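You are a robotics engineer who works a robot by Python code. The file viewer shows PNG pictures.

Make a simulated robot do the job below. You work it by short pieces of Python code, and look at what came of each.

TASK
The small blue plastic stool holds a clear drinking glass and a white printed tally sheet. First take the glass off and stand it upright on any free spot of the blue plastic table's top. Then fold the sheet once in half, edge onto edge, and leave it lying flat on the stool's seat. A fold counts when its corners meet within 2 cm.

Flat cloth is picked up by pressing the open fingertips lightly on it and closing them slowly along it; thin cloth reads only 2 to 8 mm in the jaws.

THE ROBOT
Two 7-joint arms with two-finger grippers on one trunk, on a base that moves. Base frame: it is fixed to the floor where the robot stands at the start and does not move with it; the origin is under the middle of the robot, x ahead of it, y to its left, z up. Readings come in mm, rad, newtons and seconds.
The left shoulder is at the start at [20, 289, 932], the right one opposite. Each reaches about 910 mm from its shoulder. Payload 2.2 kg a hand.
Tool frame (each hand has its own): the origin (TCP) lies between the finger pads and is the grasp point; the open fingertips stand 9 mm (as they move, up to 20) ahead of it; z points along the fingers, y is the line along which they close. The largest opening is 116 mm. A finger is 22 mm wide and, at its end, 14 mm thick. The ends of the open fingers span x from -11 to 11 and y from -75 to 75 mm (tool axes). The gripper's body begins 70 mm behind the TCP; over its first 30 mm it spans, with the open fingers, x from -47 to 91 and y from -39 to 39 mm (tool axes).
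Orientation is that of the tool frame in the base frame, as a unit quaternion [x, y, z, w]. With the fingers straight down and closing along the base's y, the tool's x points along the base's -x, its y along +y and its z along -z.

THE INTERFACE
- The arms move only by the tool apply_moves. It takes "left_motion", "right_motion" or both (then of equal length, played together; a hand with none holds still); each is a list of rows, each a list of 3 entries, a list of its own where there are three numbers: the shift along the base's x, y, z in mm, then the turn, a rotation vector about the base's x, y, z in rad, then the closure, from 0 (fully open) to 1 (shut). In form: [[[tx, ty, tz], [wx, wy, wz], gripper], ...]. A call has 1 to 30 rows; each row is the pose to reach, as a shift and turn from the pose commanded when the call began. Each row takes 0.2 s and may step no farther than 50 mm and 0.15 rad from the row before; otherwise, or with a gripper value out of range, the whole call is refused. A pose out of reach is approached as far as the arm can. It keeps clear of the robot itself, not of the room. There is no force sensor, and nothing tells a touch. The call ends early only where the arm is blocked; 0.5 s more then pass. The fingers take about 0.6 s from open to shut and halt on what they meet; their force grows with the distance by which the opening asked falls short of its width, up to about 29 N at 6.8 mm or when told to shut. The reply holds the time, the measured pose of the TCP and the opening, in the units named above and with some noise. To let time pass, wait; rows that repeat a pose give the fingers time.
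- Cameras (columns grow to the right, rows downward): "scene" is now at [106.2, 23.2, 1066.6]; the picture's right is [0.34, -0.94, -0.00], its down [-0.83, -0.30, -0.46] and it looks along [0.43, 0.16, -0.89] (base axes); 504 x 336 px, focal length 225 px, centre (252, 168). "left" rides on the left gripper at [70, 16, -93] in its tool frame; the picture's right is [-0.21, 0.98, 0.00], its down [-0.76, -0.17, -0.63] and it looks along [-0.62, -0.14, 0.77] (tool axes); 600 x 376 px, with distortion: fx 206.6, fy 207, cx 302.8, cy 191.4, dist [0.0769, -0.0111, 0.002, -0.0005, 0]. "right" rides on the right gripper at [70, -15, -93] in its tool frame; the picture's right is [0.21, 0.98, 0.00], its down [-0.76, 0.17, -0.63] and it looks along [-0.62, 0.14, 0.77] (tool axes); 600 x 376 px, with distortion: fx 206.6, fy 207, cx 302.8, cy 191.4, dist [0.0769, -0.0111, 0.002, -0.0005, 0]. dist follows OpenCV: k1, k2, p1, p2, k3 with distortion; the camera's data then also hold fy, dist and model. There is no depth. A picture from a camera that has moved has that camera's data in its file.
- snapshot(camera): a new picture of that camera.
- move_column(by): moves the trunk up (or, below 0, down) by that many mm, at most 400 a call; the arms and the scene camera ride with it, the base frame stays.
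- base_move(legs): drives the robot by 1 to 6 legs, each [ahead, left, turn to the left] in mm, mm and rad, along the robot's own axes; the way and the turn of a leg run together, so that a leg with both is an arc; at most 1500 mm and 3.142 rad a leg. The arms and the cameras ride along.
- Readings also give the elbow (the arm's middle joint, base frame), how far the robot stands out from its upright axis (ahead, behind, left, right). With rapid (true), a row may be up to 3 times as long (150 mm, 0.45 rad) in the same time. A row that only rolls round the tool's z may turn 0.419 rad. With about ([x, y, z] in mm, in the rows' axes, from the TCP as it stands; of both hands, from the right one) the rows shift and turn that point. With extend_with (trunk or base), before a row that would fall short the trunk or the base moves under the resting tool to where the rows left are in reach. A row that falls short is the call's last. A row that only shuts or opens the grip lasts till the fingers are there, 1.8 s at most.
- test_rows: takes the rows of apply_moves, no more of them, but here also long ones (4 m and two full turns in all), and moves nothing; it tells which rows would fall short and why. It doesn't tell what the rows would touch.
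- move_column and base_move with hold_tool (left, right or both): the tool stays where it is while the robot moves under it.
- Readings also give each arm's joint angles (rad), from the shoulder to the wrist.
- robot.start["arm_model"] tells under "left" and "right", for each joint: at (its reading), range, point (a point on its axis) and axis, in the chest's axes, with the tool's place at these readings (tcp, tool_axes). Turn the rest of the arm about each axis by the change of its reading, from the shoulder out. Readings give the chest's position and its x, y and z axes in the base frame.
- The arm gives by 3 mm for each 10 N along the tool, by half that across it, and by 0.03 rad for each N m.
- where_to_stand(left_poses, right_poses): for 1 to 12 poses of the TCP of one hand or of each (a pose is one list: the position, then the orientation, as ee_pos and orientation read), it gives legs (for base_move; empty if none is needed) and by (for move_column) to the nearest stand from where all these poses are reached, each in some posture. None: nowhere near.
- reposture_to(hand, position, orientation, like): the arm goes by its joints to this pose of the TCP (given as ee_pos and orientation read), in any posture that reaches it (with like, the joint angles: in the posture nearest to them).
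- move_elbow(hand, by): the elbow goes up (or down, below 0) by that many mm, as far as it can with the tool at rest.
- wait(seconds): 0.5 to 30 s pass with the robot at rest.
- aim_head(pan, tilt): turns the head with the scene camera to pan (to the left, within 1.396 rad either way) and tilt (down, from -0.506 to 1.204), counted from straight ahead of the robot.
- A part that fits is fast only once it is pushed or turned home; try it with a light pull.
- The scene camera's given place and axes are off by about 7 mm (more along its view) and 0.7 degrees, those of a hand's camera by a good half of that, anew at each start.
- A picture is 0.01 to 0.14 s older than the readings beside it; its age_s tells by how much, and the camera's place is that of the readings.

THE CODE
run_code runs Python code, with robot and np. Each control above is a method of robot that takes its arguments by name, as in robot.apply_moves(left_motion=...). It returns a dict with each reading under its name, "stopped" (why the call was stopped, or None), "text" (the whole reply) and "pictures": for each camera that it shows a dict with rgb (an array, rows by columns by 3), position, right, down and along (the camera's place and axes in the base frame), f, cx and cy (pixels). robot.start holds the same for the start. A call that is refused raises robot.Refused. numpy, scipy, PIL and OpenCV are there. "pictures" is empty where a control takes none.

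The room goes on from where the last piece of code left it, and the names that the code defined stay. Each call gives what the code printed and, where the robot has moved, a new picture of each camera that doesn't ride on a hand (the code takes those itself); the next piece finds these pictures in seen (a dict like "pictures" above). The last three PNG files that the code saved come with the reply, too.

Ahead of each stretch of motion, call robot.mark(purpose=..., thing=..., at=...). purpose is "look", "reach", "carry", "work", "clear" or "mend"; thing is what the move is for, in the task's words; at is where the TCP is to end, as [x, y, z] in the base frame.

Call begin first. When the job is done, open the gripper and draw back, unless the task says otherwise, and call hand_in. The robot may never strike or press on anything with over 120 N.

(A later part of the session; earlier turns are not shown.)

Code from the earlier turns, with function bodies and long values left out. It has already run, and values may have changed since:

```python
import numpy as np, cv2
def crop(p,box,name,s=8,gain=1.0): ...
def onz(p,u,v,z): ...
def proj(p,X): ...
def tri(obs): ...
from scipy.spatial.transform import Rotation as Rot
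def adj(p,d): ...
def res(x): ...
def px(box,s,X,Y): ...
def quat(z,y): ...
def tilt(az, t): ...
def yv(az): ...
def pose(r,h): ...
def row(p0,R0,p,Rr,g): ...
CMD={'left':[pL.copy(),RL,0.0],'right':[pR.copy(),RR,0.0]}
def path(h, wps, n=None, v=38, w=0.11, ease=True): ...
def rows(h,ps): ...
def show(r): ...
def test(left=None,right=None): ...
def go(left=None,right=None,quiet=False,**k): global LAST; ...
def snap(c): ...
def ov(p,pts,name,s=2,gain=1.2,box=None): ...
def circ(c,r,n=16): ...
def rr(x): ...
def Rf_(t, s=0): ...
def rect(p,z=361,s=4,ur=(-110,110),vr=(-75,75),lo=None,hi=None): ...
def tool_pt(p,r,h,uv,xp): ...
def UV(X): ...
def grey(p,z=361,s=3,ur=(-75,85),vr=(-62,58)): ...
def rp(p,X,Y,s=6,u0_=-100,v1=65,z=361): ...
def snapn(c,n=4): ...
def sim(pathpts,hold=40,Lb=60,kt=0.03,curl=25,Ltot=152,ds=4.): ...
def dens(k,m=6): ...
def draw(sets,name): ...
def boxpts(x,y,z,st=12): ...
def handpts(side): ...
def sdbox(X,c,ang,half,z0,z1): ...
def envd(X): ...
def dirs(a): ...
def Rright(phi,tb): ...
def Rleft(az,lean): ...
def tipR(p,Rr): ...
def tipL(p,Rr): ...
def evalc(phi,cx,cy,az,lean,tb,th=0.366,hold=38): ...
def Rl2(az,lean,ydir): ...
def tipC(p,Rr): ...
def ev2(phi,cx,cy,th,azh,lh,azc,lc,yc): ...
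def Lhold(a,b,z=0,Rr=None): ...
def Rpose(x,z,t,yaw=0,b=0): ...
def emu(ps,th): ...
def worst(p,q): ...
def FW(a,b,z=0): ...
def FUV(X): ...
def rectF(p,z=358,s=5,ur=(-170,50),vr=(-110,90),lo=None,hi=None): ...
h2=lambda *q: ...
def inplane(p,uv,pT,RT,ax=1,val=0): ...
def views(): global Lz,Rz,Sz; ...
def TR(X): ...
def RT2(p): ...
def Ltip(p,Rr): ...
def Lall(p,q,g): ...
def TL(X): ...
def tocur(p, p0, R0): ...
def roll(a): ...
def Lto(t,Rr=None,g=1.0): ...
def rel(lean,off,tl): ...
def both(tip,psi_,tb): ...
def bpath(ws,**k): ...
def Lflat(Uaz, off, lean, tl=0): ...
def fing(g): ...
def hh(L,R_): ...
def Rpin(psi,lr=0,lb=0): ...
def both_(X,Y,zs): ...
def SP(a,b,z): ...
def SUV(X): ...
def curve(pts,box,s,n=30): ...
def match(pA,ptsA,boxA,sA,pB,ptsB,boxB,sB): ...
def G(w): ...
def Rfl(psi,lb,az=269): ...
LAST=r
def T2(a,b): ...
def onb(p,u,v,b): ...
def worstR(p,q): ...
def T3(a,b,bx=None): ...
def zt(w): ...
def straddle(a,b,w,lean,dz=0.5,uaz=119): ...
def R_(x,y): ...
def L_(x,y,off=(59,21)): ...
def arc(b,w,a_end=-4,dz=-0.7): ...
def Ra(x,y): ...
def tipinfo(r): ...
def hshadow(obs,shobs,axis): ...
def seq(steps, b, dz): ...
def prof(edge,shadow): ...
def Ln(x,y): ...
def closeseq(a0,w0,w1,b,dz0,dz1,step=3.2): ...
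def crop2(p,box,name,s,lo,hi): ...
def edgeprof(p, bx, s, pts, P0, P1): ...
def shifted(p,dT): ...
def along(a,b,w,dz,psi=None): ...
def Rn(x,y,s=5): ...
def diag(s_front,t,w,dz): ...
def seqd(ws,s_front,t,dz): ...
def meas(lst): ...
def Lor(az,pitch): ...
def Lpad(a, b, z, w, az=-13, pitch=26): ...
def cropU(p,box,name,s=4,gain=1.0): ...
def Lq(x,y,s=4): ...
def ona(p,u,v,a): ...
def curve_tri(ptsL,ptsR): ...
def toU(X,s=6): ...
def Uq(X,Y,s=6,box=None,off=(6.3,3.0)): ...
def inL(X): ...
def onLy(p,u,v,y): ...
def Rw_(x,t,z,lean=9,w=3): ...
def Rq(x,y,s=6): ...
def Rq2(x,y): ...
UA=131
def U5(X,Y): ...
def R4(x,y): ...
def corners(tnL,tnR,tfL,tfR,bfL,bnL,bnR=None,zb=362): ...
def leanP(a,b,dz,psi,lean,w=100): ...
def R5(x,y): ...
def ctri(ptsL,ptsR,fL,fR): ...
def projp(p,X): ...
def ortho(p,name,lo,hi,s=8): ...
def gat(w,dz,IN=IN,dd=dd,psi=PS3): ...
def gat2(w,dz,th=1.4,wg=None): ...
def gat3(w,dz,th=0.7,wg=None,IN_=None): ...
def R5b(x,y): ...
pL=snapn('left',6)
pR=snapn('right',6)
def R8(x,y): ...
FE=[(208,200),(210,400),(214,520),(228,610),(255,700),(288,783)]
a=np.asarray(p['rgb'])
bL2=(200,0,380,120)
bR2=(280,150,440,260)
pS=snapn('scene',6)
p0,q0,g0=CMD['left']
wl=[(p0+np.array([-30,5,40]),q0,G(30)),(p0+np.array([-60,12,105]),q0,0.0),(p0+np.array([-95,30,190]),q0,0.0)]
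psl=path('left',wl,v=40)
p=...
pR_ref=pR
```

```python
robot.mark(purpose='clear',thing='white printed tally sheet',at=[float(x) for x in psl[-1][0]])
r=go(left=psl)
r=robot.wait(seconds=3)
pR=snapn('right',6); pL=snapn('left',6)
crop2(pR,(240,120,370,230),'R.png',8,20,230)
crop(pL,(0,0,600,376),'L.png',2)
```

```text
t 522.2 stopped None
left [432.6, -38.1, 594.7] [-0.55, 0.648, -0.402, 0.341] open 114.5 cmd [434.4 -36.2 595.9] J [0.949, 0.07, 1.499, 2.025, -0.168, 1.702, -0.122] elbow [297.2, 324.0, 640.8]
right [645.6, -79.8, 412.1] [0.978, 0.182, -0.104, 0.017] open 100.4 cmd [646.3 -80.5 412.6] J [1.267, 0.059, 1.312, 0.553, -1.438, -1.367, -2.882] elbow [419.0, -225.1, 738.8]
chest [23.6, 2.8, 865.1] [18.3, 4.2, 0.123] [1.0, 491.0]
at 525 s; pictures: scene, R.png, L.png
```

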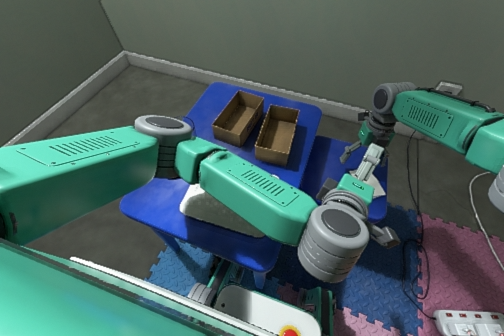

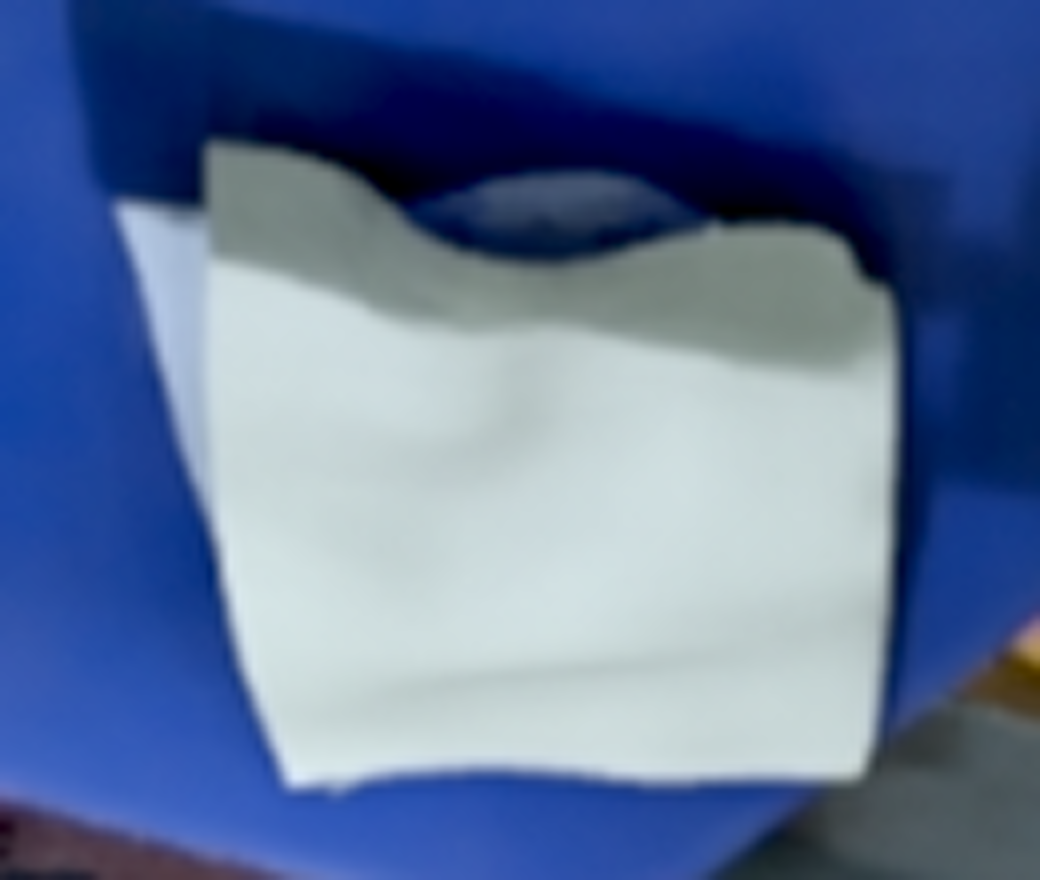

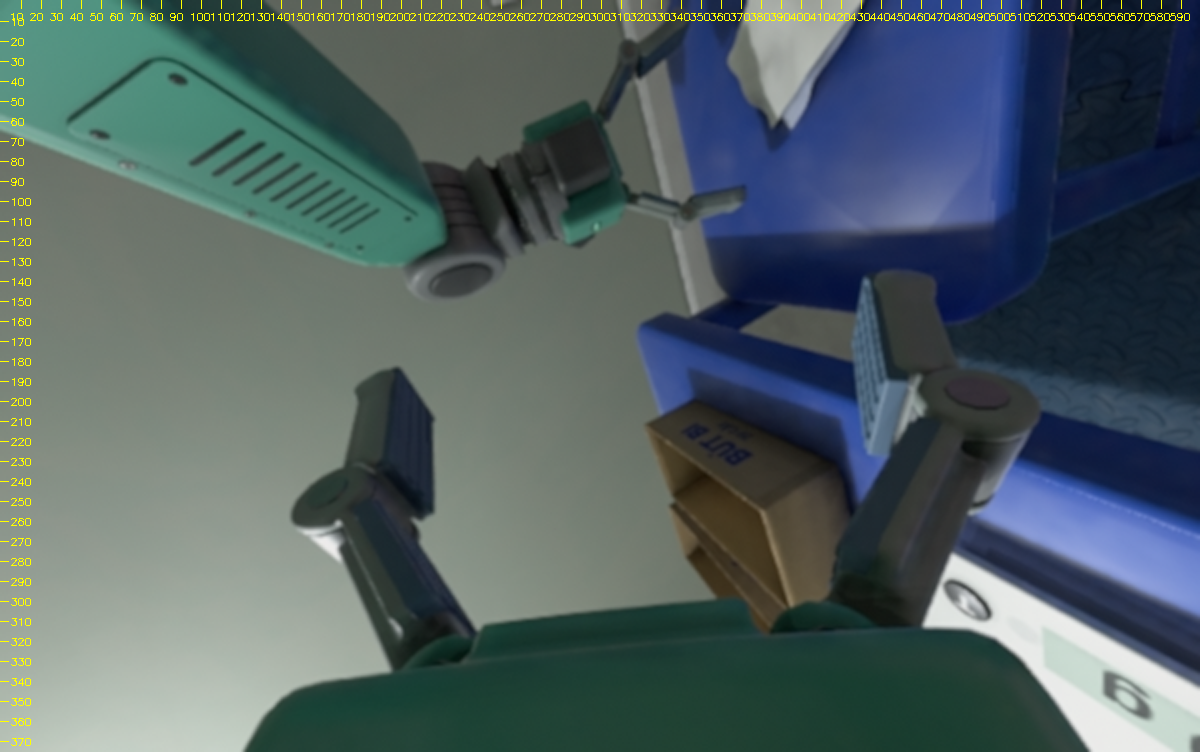

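```python
pS=snapn('scene',6); crop(pS,(110,70,260,200),'S.png',7)
p0,q0,g0=CMD['right']
qv=Rfl(UA+290,0,0)
wr=[(p0+np.array([-5,-8,45]),Rot.from_rotvec((qv*q0.inv()).as_rotvec()*0.25)*q0,0.0),(np.array([615,-215,600.]),qv,0.0)]
psr=path('right',wr,v=40,w=0.125)
for p in psr: print(p[0].round(),hh(CMD['left'],p)[0],round((p[1].apply(fing(p[2]))+p[0])[:,2].min()))
print(test(right=psr)[:200])
print(LAST['text'][:1500])
```

```text
[646. -81. 421.] 148.9 399
[644. -84. 438.] 144.4 416
[641. -89. 460.] 139.3 437
[638. -98. 482.] 128.6 459
[ 634. -112.  504.] 121.8 481
[ 630. -130.  527.] 120.4 504
[ 626. -152.  549.] 124.1 527
[ 621. -179.  572.] 134.0 551
[ 617. -202.  591.] 148.2 570
[ 615. -215.  600.] 157.2 580
every row is in reach
time: 522.2
left_ee_pos: [432.6, -38.1, 594.7]
left_orientation: [-0.55, 0.648, -0.402, 0.341]
left_opening: 114.5
left_joint angles: [0.949, 0.07, 1.499, 2.025, -0.168, 1.702, -0.122]
left_elbow: [297.2, 324.0, 640.8]
right_ee_pos: [645.6, -79.8, 412.1]
right_orientation: [0.978, 0.182, -0.104, 0.017]
right_opening: 100.4
right_joint angles: [1.267, 0.059, 1.312, 0.553, -1.438, -1.367, -2.882]
right_elbow: [419.0, -225.1, 738.8]
left joints allow a turn about the tool's z of: [3.142, -3.142]
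trunk travel left (down, up): [1.0, 491.0]
robot x, y, heading: [18.3, 4.2, 0.123]
stands out: [722.0, 312.0, 355.0, 358.0]
chest position: [23.6, 2.8, 865.1]
chest axes: [[0.992, 0.1261, -0.0045], [-0.1261, 0.992, 0.0007], [0.0045, -0.0002, 1.0]]
head pan, tilt: [0.349, 0.998]
at 525 s; pictures: scene, S.png
```

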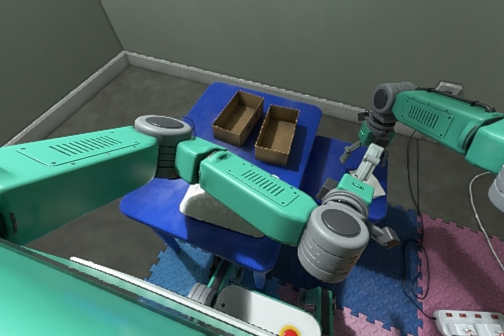

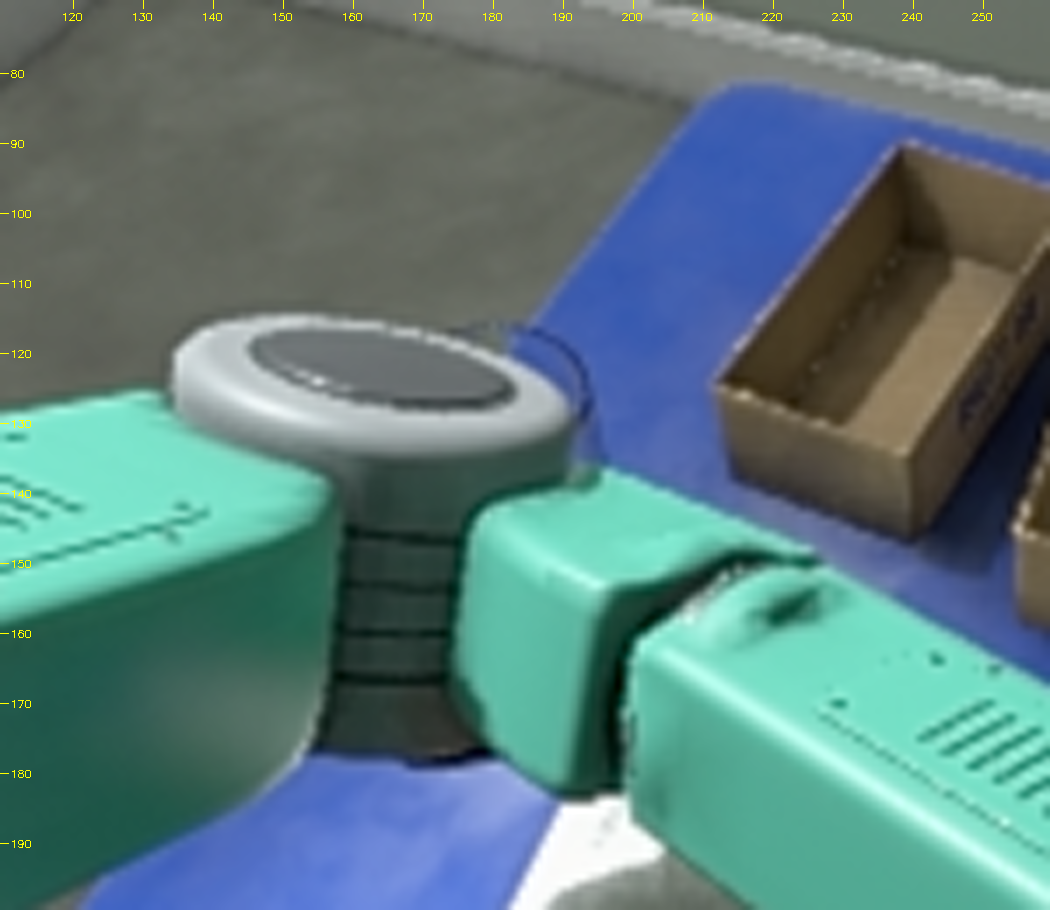

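```python
robot.mark(purpose='clear',thing='white printed tally sheet',at=[float(x) for x in psr[-1][0]])
r=go(right=psr)
pR=snapn('right',8); pS=snapn('scene',6); pL=snapn('left',6)
uv=projp(pR,np.array([SP(35,-50,368)]))[0]; print(uv)
crop(pR,(0,0,600,376),'Rfull.png',2)
bZ=(int(uv[0])-55,int(uv[1])-45,int(uv[0])+55,int(uv[1])+45); crop(pR,bZ,'R.png',9)
crop(pS,(100,60,440,300),'S.png',3)
```

```text
t 527.6 stopped None
left [432.9, -38.3, 594.4] [-0.55, 0.647, -0.402, 0.342] open 114.5 cmd [434.4 -36.2 595.9] J [0.934, 0.073, 1.501, 2.019, -0.183, 1.693, -0.127] elbow [294.7, 325.5, 638.2]
right [614.5, -215.7, 600.2] [0.968, -0.251, 0.0, -0.004] open 114.6 cmd [ 615. -215.  600.] J [1.614, 0.738, 1.347, 1.562, -1.538, -1.368, -1.691] elbow [392.3, -465.1, 865.9]
chest [23.8, 1.3, 868.4] [18.3, 4.2, 0.125] [1.0, 491.0]
[243.75207366 114.96568362]
at 528 s; pictures: scene, Rfull.png, R.png, S.png
```

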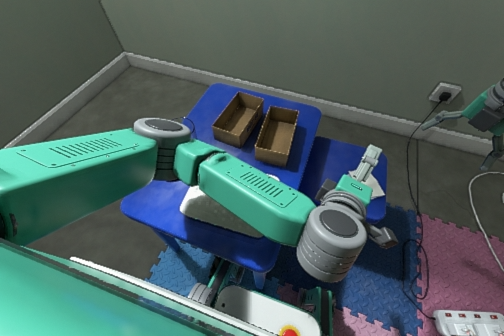

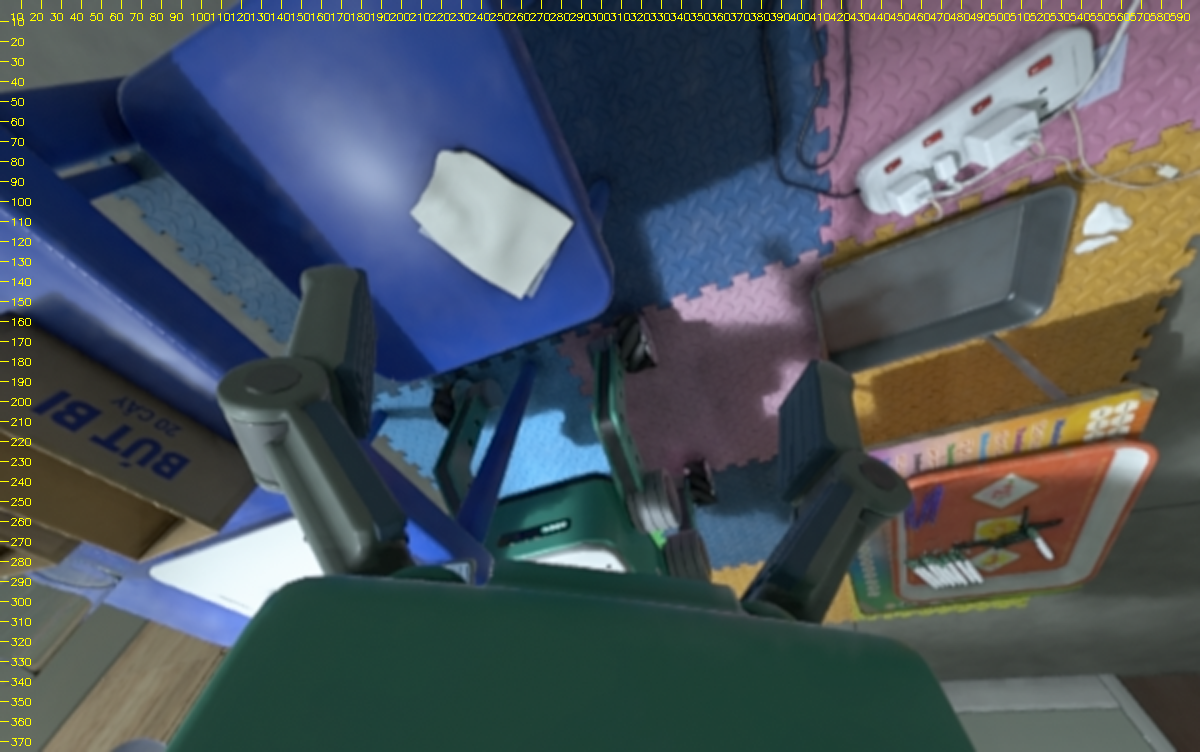

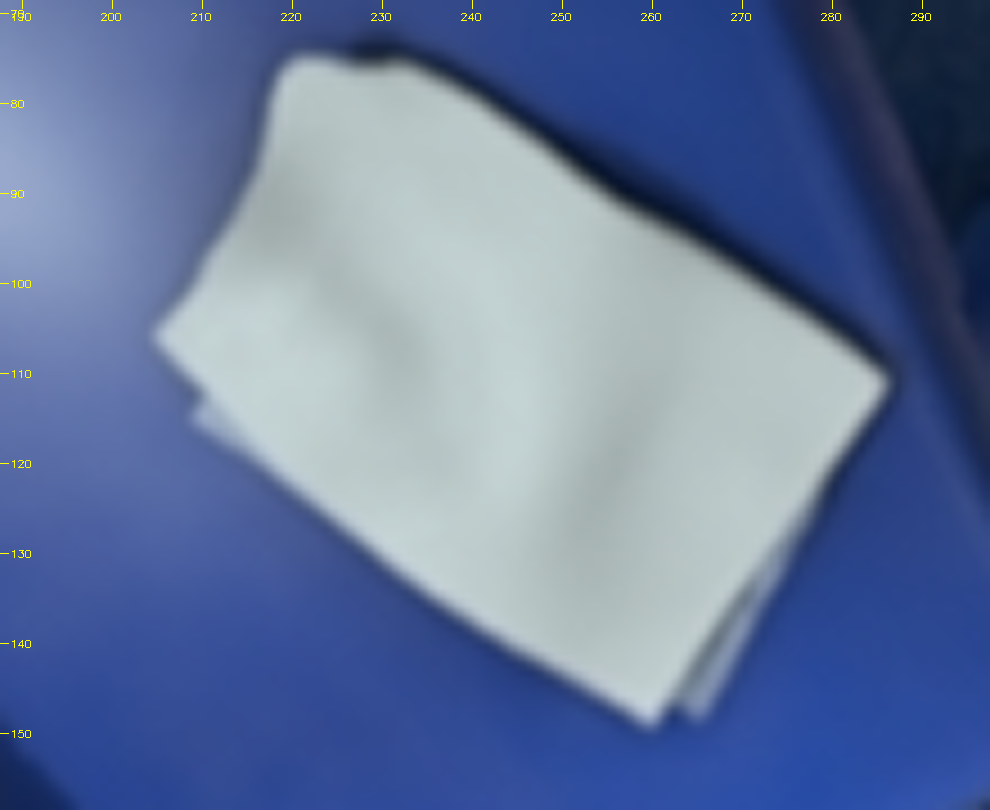

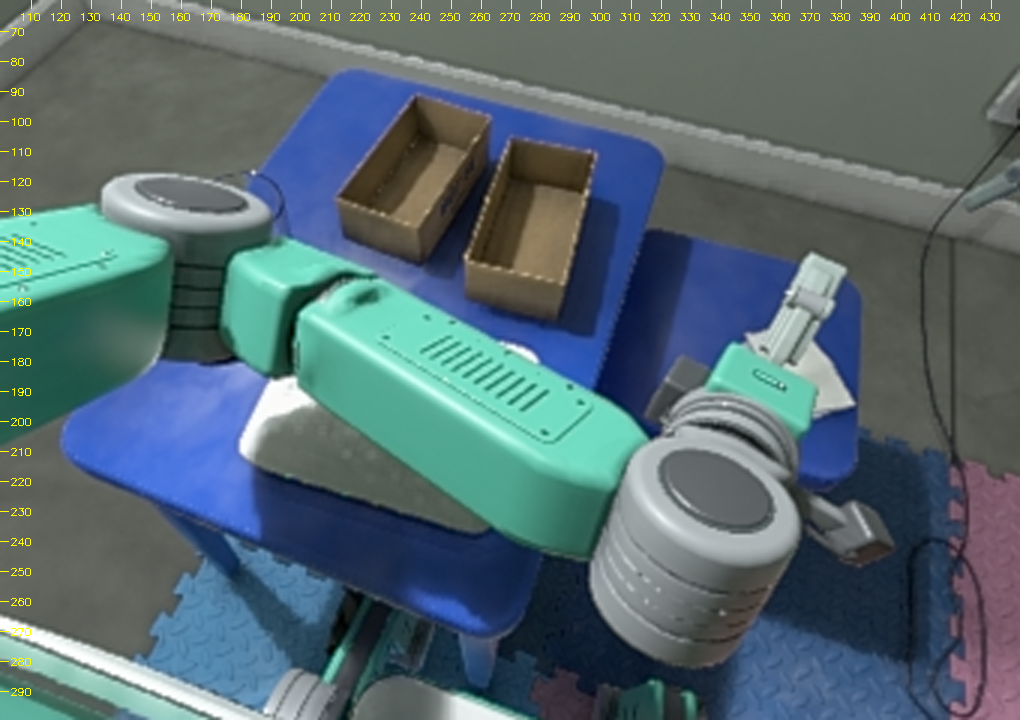

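```python
def R9(x,y): return (pR,)+px(bZ,9,x,y)
def Rold(x,y): return (pR_ref,)+px((240,120,370,230),8,x,y)
pts={'top far':((150,337),(206,137)),'bottom far':((188,420),(116,197)),'top near':((652,731),(288,785)),'bottom near':((700,724),(340,795))}
X={}
for k,(n,o) in pts.items(): X[k],e=tri([R9(*n),Rold(*o)]); print(k,X[k],e)
print('far',np.linalg.norm(X['top far']-X['bottom far']).round(1),'near',np.linalg.norm(X['top near']-X['bottom near']).round(1))
print('from above only',np.linalg.norm(onz(*R9(150,337),365)-onz(*R9(188,420),361.5)).round(1),np.linalg.norm(onz(*R9(652,731),370)-onz(*R9(700,724),366)).round(1))
```

```text
top far [626.4 -59.1 362.6] [1.4, 1.4]
bottom far [612.2 -55.4 359.3] [1.3, 1.3]
top near [ 539.3 -112.4  369. ] [0.7, 0.7]
bottom near [ 537.1 -121.2  366.4] [0.5, 0.5]
far 15.0 near 9.4
from above only 15.2 9.4
at 528 s; pictures: none, as the robot has not moved
```

Request:
hand_in()

```text
Handed in.
```

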